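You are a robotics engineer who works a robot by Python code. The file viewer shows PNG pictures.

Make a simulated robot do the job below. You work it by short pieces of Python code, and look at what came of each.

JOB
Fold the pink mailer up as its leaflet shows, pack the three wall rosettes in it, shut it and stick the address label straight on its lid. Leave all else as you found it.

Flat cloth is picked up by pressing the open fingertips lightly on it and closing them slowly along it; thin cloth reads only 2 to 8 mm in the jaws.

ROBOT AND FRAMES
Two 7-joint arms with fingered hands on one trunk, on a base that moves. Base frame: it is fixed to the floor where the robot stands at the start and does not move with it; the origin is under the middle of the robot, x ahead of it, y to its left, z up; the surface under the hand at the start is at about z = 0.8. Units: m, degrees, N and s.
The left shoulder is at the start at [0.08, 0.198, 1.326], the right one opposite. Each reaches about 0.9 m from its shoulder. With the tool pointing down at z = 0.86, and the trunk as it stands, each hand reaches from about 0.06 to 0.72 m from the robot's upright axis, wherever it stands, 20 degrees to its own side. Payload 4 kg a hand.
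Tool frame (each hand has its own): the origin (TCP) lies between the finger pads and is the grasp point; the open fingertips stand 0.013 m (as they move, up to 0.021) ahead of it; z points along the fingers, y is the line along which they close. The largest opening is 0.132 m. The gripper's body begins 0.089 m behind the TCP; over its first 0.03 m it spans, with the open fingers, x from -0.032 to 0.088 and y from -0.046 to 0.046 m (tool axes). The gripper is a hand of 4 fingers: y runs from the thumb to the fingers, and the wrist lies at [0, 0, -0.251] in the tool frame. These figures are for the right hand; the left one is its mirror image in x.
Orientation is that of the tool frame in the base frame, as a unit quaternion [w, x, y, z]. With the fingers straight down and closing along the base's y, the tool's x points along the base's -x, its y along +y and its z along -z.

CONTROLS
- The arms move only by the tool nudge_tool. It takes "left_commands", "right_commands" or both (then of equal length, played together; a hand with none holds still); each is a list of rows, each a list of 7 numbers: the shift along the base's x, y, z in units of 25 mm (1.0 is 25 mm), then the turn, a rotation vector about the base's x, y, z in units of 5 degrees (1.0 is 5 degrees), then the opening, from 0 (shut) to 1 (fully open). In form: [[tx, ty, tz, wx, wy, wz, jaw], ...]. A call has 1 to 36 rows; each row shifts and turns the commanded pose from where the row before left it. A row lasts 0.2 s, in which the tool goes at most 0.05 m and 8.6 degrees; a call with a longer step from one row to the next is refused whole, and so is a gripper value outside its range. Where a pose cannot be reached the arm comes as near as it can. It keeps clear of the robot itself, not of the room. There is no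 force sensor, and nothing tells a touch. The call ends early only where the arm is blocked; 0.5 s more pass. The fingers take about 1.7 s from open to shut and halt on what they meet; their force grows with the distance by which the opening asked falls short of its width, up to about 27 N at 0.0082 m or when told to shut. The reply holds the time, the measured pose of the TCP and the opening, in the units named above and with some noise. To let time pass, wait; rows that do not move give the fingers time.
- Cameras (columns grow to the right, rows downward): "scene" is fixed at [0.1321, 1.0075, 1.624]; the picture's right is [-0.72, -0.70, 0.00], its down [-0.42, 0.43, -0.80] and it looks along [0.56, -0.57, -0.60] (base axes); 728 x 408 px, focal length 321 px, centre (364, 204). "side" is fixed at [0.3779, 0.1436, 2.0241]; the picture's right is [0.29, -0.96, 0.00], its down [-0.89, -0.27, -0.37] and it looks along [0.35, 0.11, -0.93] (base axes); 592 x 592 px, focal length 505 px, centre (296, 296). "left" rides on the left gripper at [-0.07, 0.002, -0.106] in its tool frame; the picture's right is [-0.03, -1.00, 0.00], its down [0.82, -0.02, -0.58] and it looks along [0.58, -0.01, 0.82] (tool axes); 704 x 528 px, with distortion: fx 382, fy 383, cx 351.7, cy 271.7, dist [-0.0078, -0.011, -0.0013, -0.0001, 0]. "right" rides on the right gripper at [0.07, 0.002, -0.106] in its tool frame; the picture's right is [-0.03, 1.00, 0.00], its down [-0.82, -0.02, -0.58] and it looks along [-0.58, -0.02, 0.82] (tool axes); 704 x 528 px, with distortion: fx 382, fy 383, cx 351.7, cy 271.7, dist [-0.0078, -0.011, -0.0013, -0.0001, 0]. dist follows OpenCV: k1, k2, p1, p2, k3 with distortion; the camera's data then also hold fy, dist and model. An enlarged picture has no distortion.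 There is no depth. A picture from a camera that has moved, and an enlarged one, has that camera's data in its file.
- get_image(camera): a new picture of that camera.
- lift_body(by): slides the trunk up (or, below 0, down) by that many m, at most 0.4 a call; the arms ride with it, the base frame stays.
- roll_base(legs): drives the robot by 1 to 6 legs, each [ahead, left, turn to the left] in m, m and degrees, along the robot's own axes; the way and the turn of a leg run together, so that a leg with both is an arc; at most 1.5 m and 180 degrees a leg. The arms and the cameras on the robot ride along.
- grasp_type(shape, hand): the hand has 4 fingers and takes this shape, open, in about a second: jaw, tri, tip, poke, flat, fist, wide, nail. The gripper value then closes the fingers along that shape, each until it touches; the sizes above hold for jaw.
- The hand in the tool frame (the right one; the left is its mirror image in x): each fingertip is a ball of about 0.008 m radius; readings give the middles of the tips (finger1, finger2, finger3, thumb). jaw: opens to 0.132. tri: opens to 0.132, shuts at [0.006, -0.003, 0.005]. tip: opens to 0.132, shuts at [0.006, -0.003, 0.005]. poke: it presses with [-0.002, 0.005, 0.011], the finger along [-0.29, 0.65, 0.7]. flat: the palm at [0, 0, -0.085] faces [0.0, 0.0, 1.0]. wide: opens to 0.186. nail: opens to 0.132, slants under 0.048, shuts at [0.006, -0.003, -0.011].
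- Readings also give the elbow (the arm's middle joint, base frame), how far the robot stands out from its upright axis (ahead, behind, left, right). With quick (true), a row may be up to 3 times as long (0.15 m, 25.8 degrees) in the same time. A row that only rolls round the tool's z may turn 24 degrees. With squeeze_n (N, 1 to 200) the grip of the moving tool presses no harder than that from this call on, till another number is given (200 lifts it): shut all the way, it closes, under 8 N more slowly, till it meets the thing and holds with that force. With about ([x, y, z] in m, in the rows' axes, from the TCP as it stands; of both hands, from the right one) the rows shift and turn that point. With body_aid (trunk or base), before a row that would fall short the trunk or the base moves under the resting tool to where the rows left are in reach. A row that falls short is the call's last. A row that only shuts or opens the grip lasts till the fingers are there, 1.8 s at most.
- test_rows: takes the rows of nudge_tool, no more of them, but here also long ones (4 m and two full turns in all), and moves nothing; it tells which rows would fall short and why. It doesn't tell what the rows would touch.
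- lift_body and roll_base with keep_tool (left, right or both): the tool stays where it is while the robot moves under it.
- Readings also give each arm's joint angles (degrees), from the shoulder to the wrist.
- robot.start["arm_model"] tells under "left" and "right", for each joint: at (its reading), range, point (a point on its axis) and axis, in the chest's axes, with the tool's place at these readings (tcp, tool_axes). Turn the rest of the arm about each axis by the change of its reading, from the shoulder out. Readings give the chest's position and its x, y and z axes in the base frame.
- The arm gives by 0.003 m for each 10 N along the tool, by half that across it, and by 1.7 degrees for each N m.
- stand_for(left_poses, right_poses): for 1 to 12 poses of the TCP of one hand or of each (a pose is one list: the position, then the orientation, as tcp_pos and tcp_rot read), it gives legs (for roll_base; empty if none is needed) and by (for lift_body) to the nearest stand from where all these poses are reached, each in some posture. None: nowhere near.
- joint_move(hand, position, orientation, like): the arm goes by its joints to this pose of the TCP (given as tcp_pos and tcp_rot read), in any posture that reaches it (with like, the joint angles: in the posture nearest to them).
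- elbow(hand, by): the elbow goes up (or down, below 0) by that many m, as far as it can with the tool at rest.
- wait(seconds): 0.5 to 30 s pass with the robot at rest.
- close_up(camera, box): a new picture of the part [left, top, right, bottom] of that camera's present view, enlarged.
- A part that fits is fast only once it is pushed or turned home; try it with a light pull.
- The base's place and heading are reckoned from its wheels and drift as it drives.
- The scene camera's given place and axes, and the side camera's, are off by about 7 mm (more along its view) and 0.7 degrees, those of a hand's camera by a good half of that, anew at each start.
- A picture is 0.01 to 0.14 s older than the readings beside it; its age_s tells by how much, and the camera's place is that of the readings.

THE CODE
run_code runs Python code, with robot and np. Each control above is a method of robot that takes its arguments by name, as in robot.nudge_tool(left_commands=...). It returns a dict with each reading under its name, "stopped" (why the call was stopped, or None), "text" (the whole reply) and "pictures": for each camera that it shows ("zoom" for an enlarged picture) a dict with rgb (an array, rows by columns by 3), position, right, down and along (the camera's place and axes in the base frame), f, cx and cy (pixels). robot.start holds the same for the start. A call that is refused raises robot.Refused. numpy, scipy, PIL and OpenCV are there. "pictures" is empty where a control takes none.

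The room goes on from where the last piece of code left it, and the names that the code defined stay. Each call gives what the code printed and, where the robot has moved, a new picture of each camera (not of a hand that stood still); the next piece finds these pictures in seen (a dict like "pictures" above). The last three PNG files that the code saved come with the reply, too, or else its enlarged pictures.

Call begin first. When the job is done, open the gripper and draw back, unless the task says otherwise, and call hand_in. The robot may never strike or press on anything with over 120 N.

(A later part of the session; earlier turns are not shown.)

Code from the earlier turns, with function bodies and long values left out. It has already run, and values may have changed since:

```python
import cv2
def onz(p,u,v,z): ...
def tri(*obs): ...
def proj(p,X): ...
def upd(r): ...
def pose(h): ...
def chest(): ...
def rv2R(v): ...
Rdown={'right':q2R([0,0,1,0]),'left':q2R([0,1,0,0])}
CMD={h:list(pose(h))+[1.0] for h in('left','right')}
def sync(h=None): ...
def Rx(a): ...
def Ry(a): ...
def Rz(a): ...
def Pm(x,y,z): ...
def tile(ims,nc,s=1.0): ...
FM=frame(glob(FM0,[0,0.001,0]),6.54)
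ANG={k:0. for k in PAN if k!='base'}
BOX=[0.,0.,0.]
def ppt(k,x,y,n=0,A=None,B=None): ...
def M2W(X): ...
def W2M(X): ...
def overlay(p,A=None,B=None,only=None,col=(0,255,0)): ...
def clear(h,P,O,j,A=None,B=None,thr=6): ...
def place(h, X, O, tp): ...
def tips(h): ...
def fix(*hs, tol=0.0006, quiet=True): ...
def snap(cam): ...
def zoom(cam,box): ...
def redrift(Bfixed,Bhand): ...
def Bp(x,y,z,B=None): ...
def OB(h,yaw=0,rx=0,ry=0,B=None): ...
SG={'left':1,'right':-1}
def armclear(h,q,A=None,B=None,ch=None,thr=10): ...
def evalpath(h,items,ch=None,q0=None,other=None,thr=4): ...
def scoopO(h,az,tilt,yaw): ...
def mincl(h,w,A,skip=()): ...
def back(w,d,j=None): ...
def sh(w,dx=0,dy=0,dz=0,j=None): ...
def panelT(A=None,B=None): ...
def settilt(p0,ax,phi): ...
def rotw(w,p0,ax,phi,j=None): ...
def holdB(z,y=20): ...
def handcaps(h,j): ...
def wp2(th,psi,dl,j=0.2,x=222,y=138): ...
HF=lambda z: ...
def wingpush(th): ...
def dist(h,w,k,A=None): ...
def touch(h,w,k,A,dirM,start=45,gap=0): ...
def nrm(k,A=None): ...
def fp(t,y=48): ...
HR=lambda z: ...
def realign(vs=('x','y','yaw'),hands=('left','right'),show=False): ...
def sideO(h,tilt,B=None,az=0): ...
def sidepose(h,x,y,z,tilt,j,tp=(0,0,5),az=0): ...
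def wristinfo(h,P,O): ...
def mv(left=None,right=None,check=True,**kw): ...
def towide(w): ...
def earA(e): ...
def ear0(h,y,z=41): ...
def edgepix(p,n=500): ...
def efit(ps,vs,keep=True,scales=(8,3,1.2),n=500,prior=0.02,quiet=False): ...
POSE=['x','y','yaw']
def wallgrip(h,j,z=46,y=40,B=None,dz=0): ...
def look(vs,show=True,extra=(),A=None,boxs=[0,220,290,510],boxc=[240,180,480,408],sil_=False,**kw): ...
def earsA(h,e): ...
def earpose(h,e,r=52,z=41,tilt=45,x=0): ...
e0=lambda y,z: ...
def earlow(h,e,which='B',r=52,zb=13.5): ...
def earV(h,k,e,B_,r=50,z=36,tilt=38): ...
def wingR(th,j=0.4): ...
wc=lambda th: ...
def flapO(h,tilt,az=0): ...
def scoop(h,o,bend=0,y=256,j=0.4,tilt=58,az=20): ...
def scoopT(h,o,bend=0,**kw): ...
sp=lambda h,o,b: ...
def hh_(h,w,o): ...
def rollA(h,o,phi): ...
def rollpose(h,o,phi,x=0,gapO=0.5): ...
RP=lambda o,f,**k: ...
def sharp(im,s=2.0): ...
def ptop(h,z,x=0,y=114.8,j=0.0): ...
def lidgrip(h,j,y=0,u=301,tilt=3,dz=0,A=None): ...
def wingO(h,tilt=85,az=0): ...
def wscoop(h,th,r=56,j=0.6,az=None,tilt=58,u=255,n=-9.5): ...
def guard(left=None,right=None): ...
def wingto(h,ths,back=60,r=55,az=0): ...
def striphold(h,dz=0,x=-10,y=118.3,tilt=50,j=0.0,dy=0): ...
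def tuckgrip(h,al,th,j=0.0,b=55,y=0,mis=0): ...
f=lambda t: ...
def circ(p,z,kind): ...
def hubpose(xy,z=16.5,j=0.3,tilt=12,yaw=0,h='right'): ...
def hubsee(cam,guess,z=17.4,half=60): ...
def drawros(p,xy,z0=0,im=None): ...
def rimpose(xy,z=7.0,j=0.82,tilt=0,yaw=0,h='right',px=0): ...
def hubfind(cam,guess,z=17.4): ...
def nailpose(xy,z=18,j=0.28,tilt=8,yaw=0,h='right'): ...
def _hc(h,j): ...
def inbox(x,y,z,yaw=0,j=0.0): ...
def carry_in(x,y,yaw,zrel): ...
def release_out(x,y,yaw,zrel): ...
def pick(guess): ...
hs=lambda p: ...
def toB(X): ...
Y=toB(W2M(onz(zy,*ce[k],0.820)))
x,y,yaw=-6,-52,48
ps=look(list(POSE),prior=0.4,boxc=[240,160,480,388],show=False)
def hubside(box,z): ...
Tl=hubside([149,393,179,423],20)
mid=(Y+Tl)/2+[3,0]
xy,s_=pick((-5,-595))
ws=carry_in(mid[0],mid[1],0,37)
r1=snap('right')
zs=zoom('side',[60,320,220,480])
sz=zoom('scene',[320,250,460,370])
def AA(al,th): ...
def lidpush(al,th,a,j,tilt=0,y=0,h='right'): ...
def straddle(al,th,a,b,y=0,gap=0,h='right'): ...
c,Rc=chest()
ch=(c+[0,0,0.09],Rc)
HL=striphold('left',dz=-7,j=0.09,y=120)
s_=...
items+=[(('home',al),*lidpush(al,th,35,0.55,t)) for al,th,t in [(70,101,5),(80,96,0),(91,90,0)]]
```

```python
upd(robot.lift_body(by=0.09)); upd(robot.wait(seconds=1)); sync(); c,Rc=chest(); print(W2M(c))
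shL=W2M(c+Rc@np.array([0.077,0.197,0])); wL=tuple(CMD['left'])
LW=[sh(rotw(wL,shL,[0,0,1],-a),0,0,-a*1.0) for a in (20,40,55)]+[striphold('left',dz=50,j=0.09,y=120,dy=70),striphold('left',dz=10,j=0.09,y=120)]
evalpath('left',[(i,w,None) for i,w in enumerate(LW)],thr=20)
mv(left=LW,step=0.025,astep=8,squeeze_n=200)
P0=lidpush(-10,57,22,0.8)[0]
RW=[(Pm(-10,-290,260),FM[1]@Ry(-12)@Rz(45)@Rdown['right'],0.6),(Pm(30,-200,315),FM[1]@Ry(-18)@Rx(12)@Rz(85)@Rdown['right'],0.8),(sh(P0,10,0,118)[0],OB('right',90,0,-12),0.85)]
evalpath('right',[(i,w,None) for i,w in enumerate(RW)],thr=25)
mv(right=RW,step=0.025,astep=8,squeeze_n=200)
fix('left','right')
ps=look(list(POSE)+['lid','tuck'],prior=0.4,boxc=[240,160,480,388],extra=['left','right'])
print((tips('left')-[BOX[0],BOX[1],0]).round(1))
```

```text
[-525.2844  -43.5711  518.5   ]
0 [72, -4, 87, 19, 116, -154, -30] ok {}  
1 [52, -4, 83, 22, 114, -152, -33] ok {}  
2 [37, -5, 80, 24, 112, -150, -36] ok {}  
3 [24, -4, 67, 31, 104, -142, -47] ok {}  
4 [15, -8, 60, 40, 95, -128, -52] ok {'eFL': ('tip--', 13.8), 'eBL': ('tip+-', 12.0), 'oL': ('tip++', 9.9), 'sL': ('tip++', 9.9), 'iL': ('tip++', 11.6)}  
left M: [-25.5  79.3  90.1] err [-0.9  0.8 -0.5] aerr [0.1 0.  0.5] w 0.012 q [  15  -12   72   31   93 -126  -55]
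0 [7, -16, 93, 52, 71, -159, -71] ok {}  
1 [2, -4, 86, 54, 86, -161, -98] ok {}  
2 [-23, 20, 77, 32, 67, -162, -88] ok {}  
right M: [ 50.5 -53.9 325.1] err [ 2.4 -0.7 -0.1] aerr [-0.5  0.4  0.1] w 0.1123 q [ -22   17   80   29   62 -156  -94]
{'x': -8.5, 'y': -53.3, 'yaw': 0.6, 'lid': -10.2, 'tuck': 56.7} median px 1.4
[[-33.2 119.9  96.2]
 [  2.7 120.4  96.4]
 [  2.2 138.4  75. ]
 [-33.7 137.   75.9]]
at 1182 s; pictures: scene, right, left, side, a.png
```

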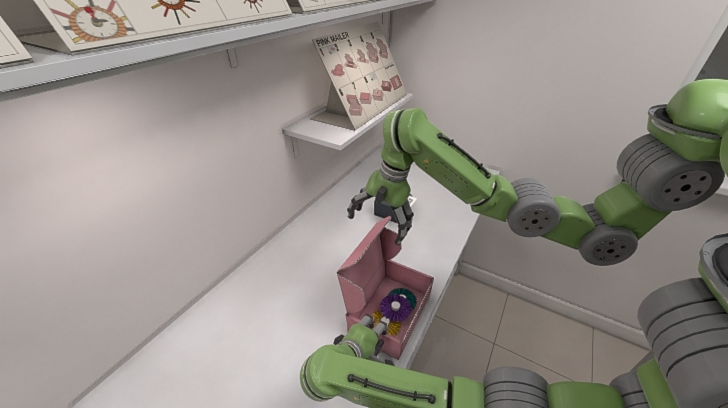

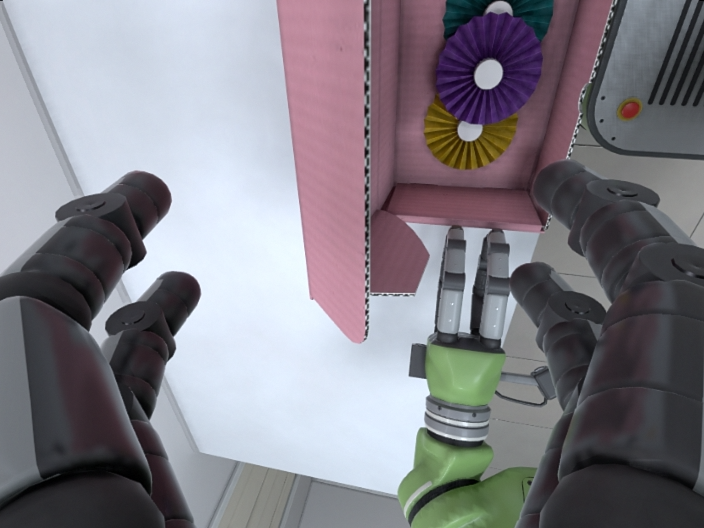

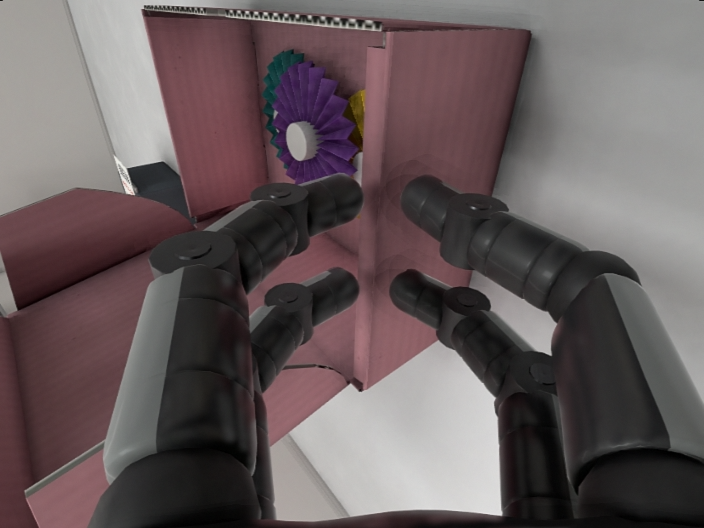

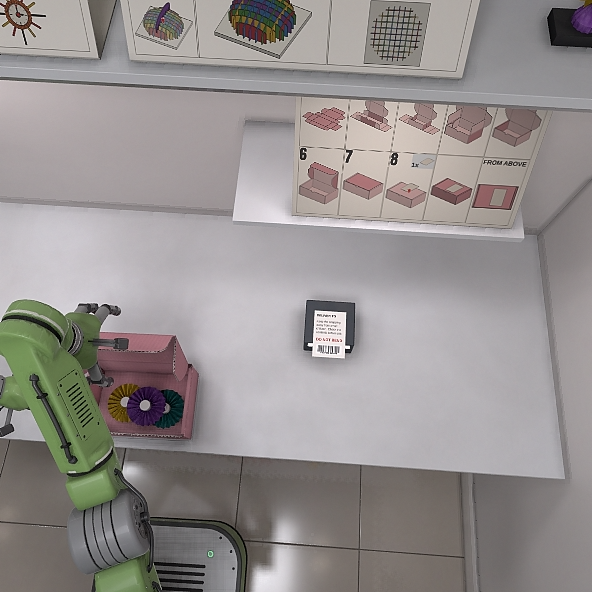

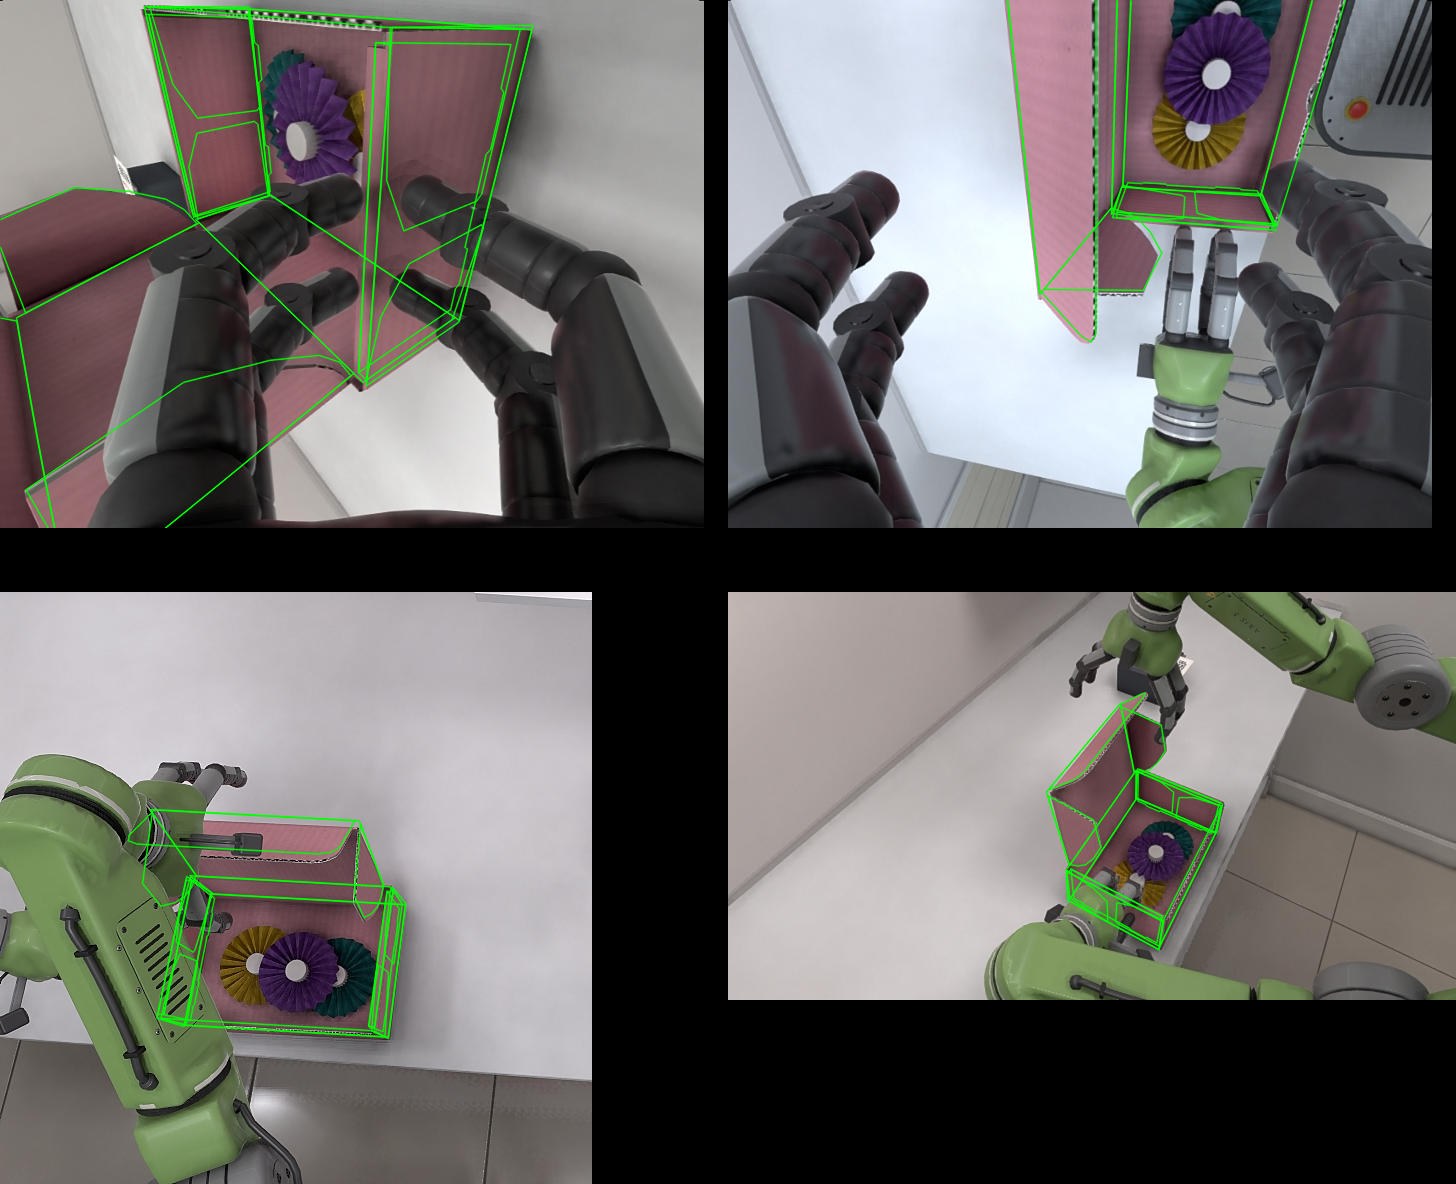

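```python
BOX[:]=[-12.2,-54.0,1.0]; ANG.update(lid=-8.6,tuck=56.6)
look(list(POSE),False,prior=0.4,boxc=[240,160,480,388]); Bf=list(BOX)
pl,pr=snap('left'),snap('right'); res=[]
for pp_ in ([pl],[pr],[pl,pr]):
    BOX[:]=[Bf[0]+4,Bf[1],Bf[2]]; efit(pp_,list(POSE),prior=0.2); res.append(list(BOX))
Bh=[res[2][0],res[2][1],(res[2][2]+Bf[2])/2]
redrift(Bf,Bh); BOX[:]=Bh
ps=look(list(POSE),False,prior=0.4,boxc=[240,160,480,388])
tile([overlay(p) for p in (pl,pr,ps[0],ps[1])],2).save('a.png')
```

```text
{'x': -11.4, 'y': -54.2, 'yaw': 0.6} median px 0.85
{'x': -8.0, 'y': -51.2, 'yaw': 0.9} median px 0.97
{'x': -3.1, 'y': -50.8, 'yaw': 0.7} median px 0.93
{'x': -5.1, 'y': -53.7, 'yaw': 1.0} median px 2.0
{'x': -5.2, 'y': -53.5, 'yaw': 0.6} median px 0.83
at 1182 s; pictures: a.png
```

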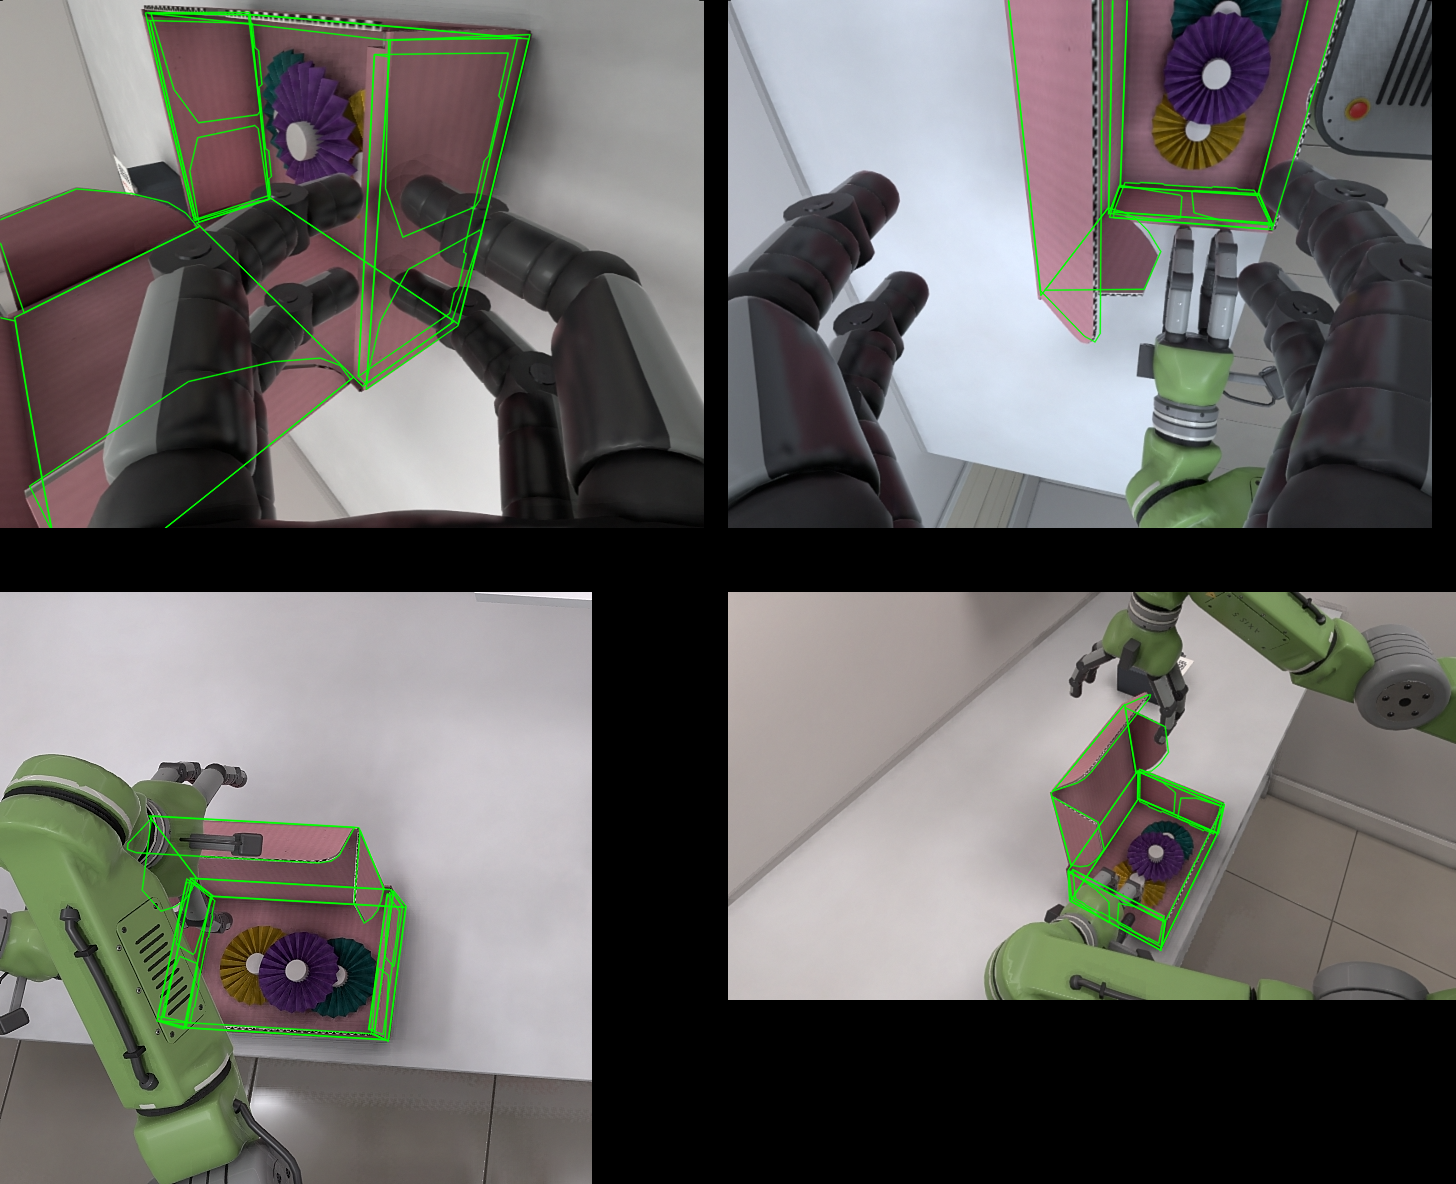

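```python
Bn=[-8.5,-52.0,0.8]; redrift(list(BOX),Bn); BOX[:]=Bn; ANG.update(lid=-9.5)
mv(left=[striphold('left',dz=8,j=0.09,y=119)],step=0.006); fix('left'); print(np.array([toB(t) for t in tips('left')]).round(1))
HL=striphold('left',dz=-7.5,j=0.09,y=119)
mv(left=[HL],step=0.003); upd(robot.wait(seconds=0.5)); print(np.array([[*toB(t),t[2]] for t in tips('left')]).round(1))
P0=lidpush(-11,57,22,0.8)[0]
mv(right=[sh(P0,14,0,60),sh(P0,14,0,0)],step=0.012); fix('right')
mv(right=[lidpush(al,57,a,0.8)[0] for al,a in [(-10,22),(-3,22),(5,23),(12,25),(18,27),(24,29),(30,30)]],step=0.005)
ANG.update(AA(30,57))
ps=look(['lid','tuck','wL','wR'],False,prior=0.4,boxc=[240,160,480,388],extra=['left'])
tile([overlay(p) for p in ps]+[snap('right')['rgb']],2).save('a.png')
```

```text
left M: [-18.5  81.1  87.7] err [ 1.8  1.5 -0.9] aerr [-0.1  0.1 -0.5] w 0.012 q [  15   -8   66   30   93 -125  -57]
[[-27.7 119. ]
 [  8.2 119.1]
 [  8.  137.1]
 [-27.9 136.2]]
left M: [-19.1  80.1  79. ] err [1.3 0.4 5.9] aerr [-0.4 -0.4  0.2] w 0.0133 q [  15   -8   64   31   92 -123  -60]
[[-26.7 116.7  88. ]
 [  8.7 117.6  88.5]
 [  9.1 137.5  65.2]
 [-26.8 136.5  65.8]]
right M: [ 57.8 -50.3 206.3] err [-0.1  0.9 -0.3] aerr [ 0.3  0.2 -0. ] w 0.105 q [ -20   23   60   27   56 -142 -104]
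right M: [-42.4 -52.8 191.4] err [-1.2 -0.3 -0. ] aerr [ 0.2 -0.4 -0. ] w 0.1054 q [ -25   -8   85   36   60 -148  -96]
{'lid': 32.2, 'tuck': 52.4, 'wL': 107.0, 'wR': 85.0} median px 0.94
at 1196 s; pictures: scene, right, left, side, a.png
```

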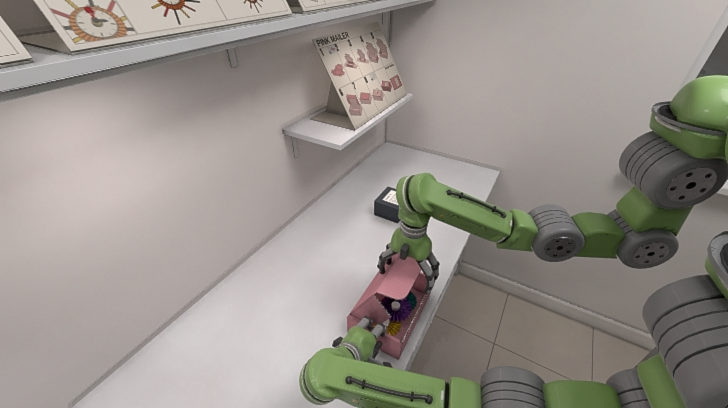

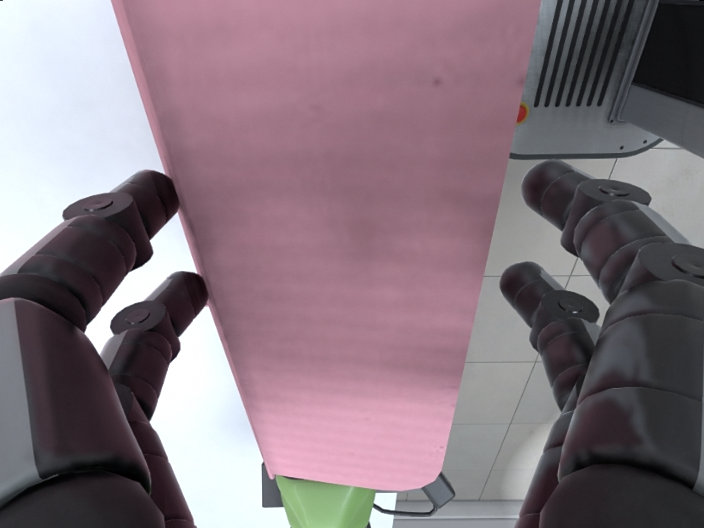

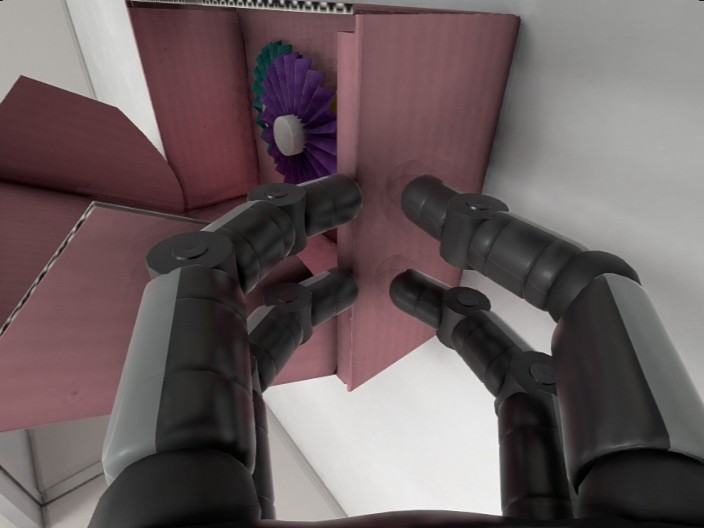

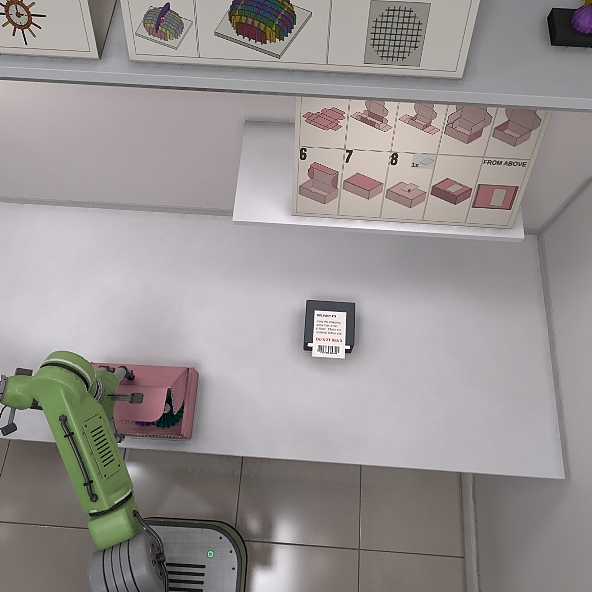

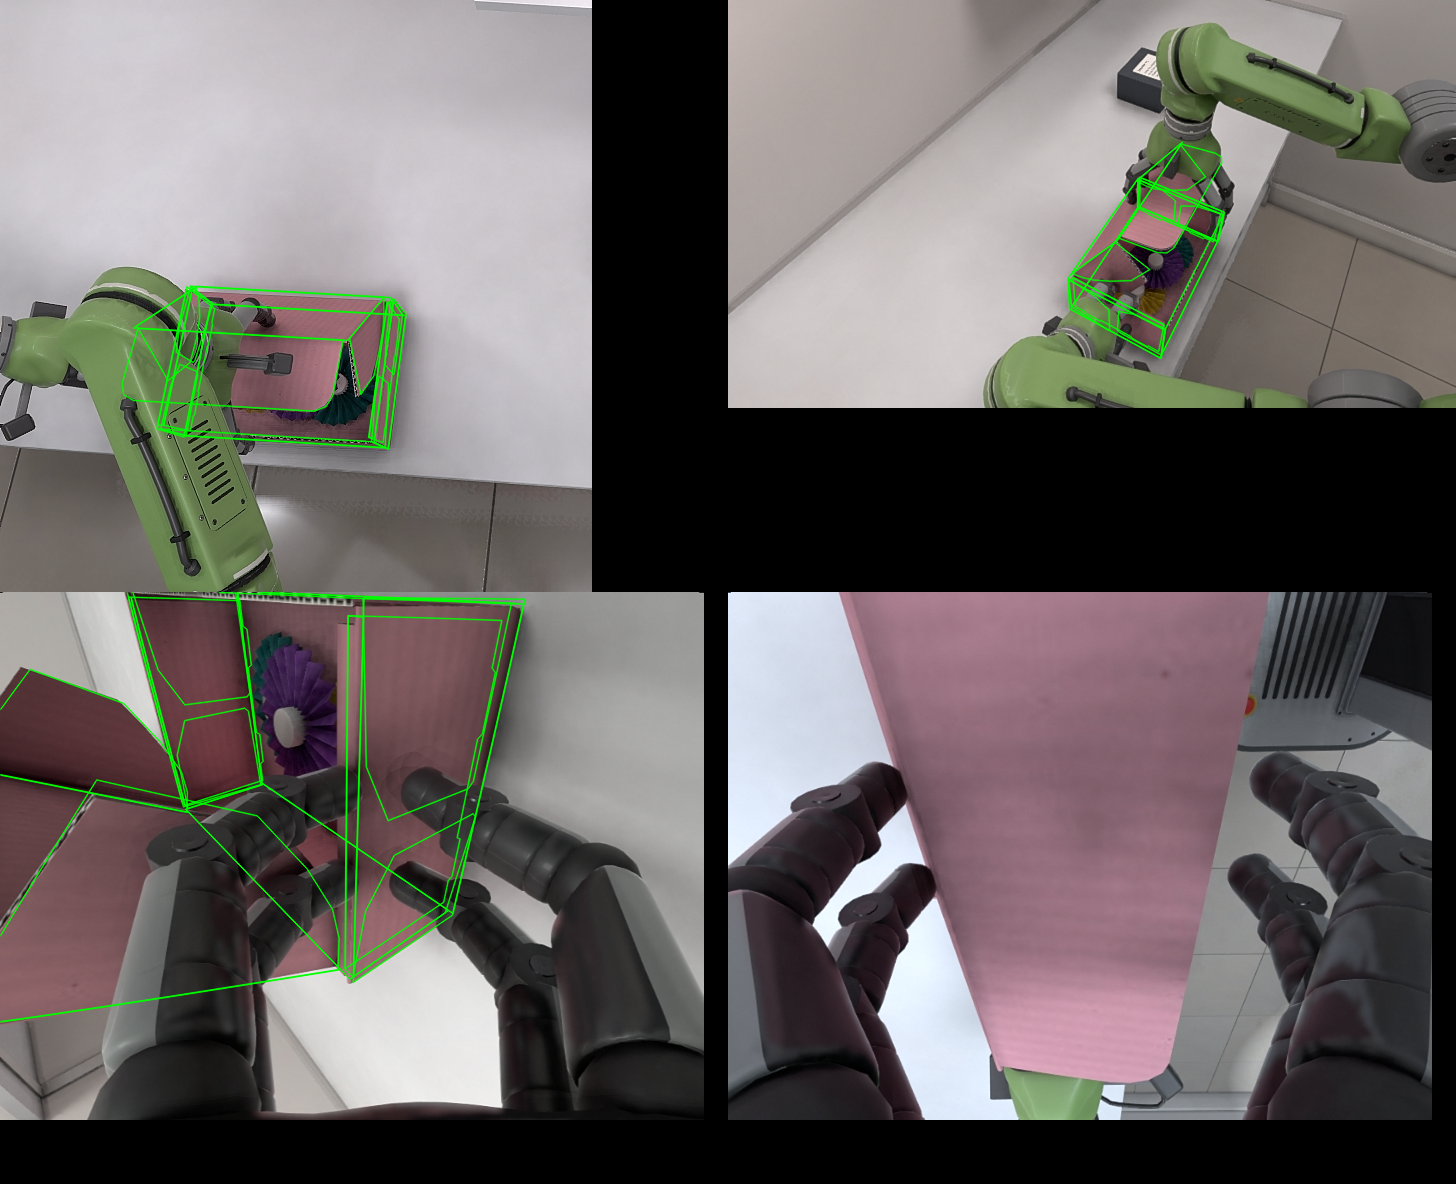

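```python
ANG.update(wL=91,wR=89,tuck=56)
a=zoom('side',[150,345,215,410]); b=zoom('scene',[340,275,420,335]); c_=zoom('left',[200,200,420,420]); d_=zoom('left',[0,60,260,260])
tile([a['rgb'],b['rgb'],overlay(c_,only=['wL','lid']),d_['rgb']],2).save('a.png')
```

```text
at 1196 s; pictures: a.png
```

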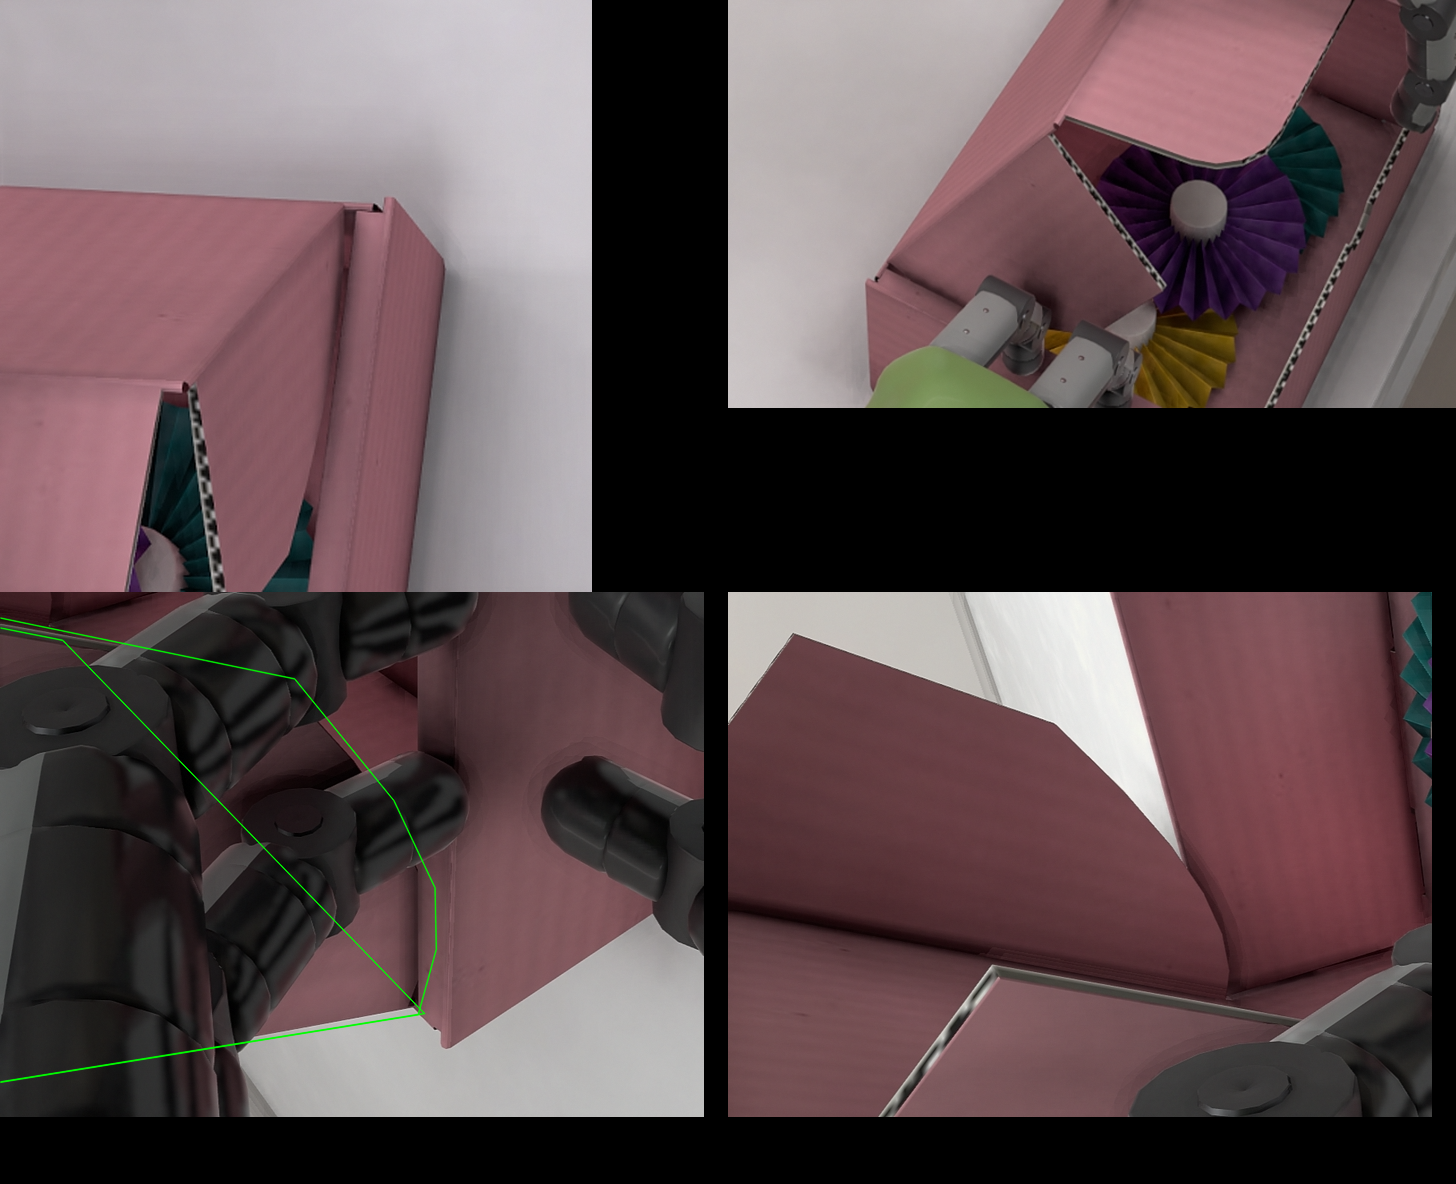

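```python
for wl in (88,92,96,100,104):
    A={'wL':wl}; print(wl,proj(b,M2W(ppt('wL',273,175,0,A))).round(0),proj(b,M2W(ppt('wL',297,107,0,A))).round(0),proj(d_,M2W(ppt('wL',273,175,0,A))).round(0))
print('seen',(1165-728,287),(1052-728,135),(995-728,968-592))
X,e=tri((b,1165-728,287),(d_,995-728,968-592)); X=W2M(X); print(toB(X),X[2],e)
```

```text
88 [[424. 294.]] [[314. 137.]] [[331. 386.]]
92 [[430. 284.]] [[314. 137.]] [[319. 368.]]
96 [[435. 273.]] [[314. 137.]] [[306. 355.]]
100 [[440. 262.]] [[314. 137.]] [[294. 345.]]
104 [[443. 250.]] [[314. 137.]] [[281. 340.]]
seen (437, 287) (324, 135) (267, 376)
[-41.7049 107.6706] 151.36232394746196 [0.0010589553416745932, 0.0010589553416745583]
at 1196 s; pictures: none, as the robot has not moved
```

```python
mv(right=[lidpush(al,57,a,0.8)[0] for al,a in [(36,33),(42,35),(47,35),(52,35)]],step=0.005)
l0=snap('left')
ws=[lidpush(52,57,35,0.8,-8)[0],straddle(52,57,35,50,gap=6)[0]]+[straddle(al,th,35,b)[0] for al,th,b in [(52,60,50),(52,70,50),(52,80,50),(52,90,49),(52,100,48),(53,110,48)]]
mv(right=ws,step=0.005,astep=3,jstep=0.08)
ANG.update(AA(53,108))
ps=look(['lid','tuck'],False,prior=0.4,boxs=[40,300,240,500],boxc=[310,230,470,370],extra=['left'])
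tile([overlay(p) for p in ps]+[overlay(snap('right'))],2).save('a.png')
```

```text
right M: [-73.5 -52.  161.8] err [0.6 0.9 0.6] aerr [ 0.2 -0.3 -0. ] w 0.1063 q [ -26  -18   86   44   57 -144  -97]
right M: [-45.1 -52.7 144.8] err [ 0.1 -0.2  0.5] aerr [ 0.1 -0.   0.3] w 0.0476 q [ -33  -30   67   79   23 -113 -114]
{'lid': 59.4, 'tuck': 101.4} median px 1.79
at 1204 s; pictures: scene, right, side, a.png
```

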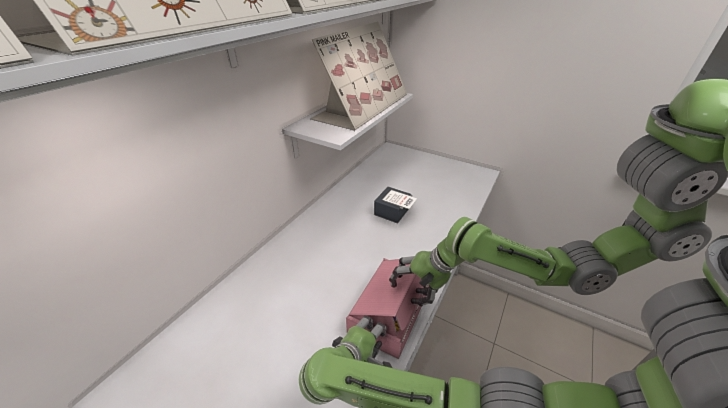

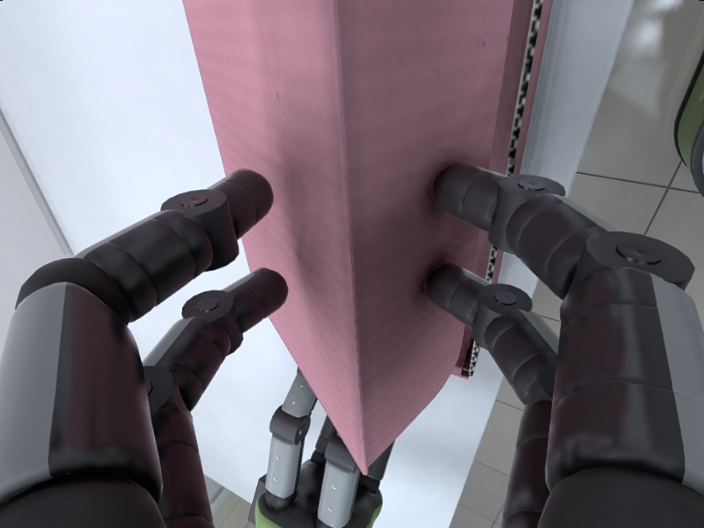

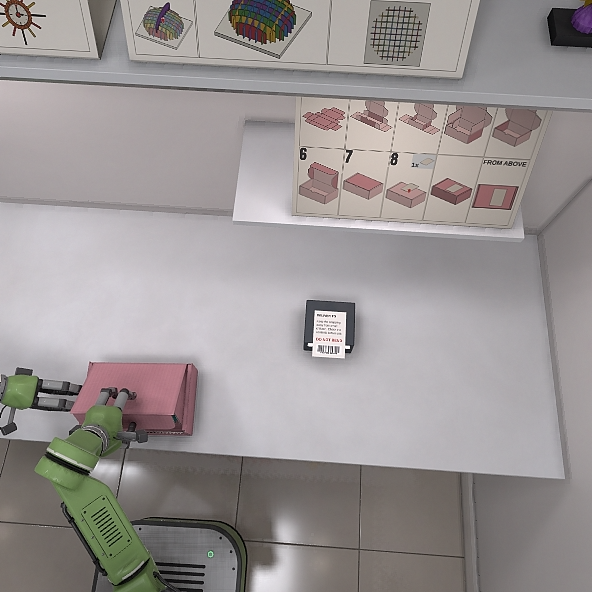

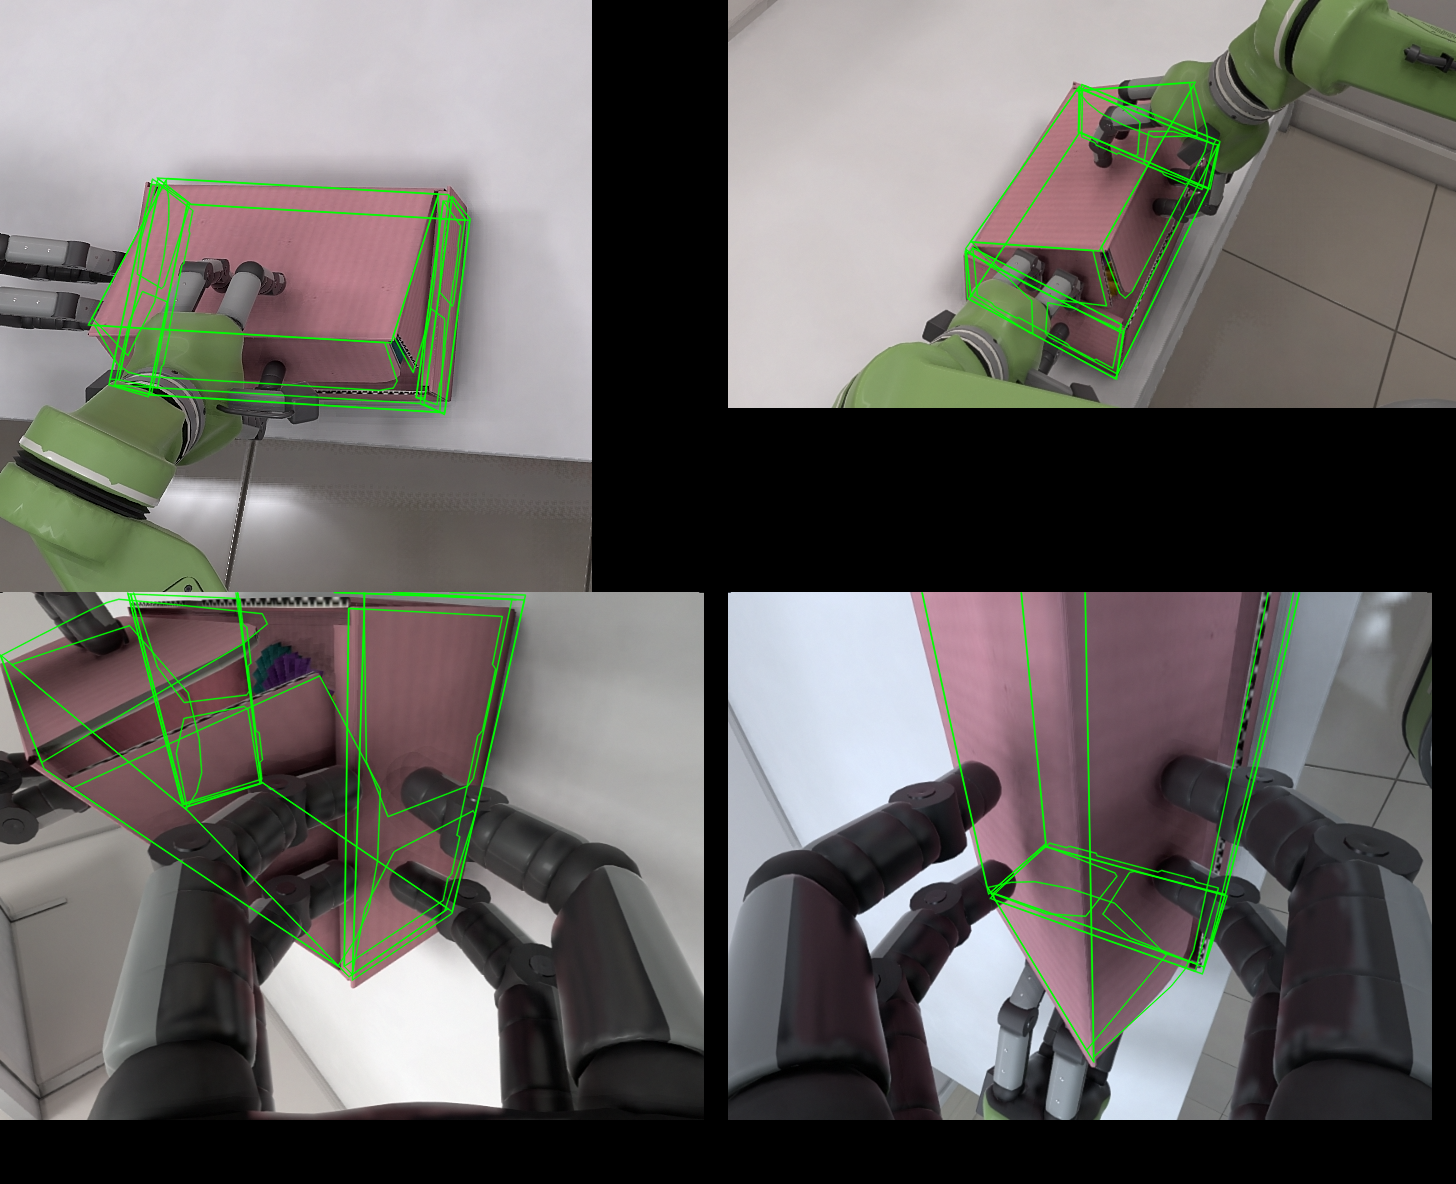

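```python
BOX[2]+=2; BOX[0]+=4
ps=look(list(POSE)+['lid','tuck'],False,prior=0.2,boxs=[40,300,240,500],boxc=[310,230,470,370],extra=['left','right'])
def tipinfo():
    X=ppt('tuck',375,0,-1.3); Fw=ppt('F',-153.5,0,1.3); return toB(X)[0].round(1),X[2].round(1),toB(Fw)[0].round(1),Fw[2].round(1)
print(tipinfo(),dist('right',(*pose('right'),CMD['right'][2]),'lid',None),dist('right',(*pose('right'),CMD['right'][2]),'tuck',None))
a=zoom('side',[130,400,200,470]); b=zoom('scene',[375,310,425,348])
tile([overlay(ps[0]),overlay(ps[3]),a['rgb'],b['rgb']],2).save('a.png')
```

```text
{'x': -5.0, 'y': -51.2, 'yaw': 2.4, 'lid': 59.1, 'tuck': 99.3} median px 0.96
(np.float64(-75.7), np.float64(94.5), np.float64(-77.0), np.float64(77.8)) (np.float64(6.421475578544944), 'tip+-') (np.float64(-4.899749095457165), 'tip-+')
at 1204 s; pictures: a.png
```

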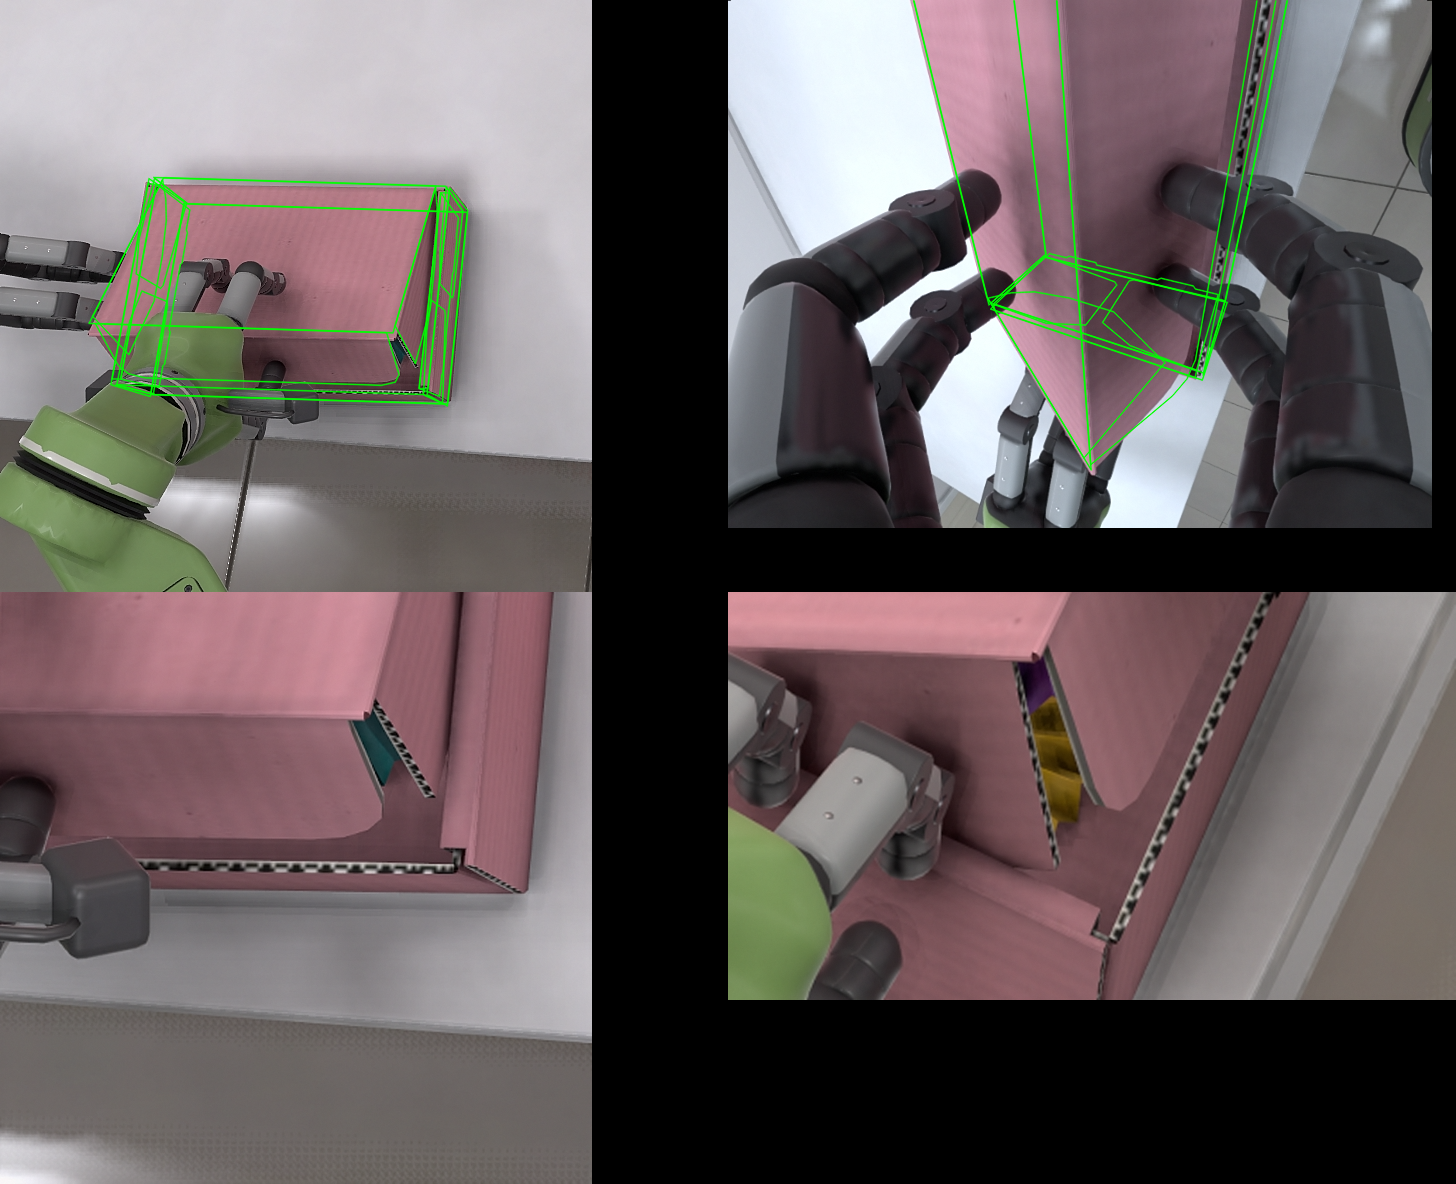

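```python
w=tuple(CMD['right']); Ol=FM[1].T@w[1]; s=1 if Ol[0,1]>0 else -1
ft=W2M(w[0]+w[1]@np.array([0,-s*(8+66*w[2]),5])/1000); hinge=ppt('lid',154,0,0); axh=Bp(0,-1,0)-Bp(0,0,0)
def frontat(deg,j,tilt,dx=0):
    R=rv2R(axh/np.linalg.norm(axh)*np.radians(deg)); X=R@(ft-hinge)+hinge+[dx,0,0]; O=OB('right',90,0,-tilt)
    return (place('right',X,O,(0,-s*(8+66*j),5)),O,j)
ANG['tuck']=105
items=[(d,frontat(d,j,t),AA(57+d,105)) for d,j,t in [(0,0.36,28),(3,0.35,28),(6,0.35,29),(10,0.35,30)]]
evalpath('right',items,thr=10)
mv(right=[i[1] for i in items[1:]],step=0.003,astep=1.5)
ANG.update(AA(67,104))
a=zoom('side',[130,400,200,470]); b=zoom('scene',[375,310,425,348])
tile([snap('left')['rgb'],snap('right')['rgb'],a['rgb'],b['rgb']],2).save('a.png')
```

```text
0 [-33, -29, 67, 78, 23, -112, -116] ok {'lid': ('tip+-', 5.9), 'tuck': ('tip-+', -0.7)}  
3 [-33, -30, 66, 79, 22, -110, -116] ok {'lid': ('tip+-', 3.1), 'tuck': ('tip-+', -0.7)}  
6 [-33, -30, 64, 80, 20, -108, -117] ok {'lid': ('tip--', 1.9), 'tuck': ('tip++', -0.7)}  
10 [-34, -31, 63, 81, 18, -105, -118] ok {'lid': ('tip--', -0.0), 'tuck': ('tip++', -0.7)}  
right M: [-52.  -50.9 121.5] err [0.7 1.2 2.6] aerr [ 0.  -0.1  0.2] w 0.0461 q [ -34  -32   63   82   18 -105 -118]
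at 1206 s; pictures: scene, right, side, a.png
```

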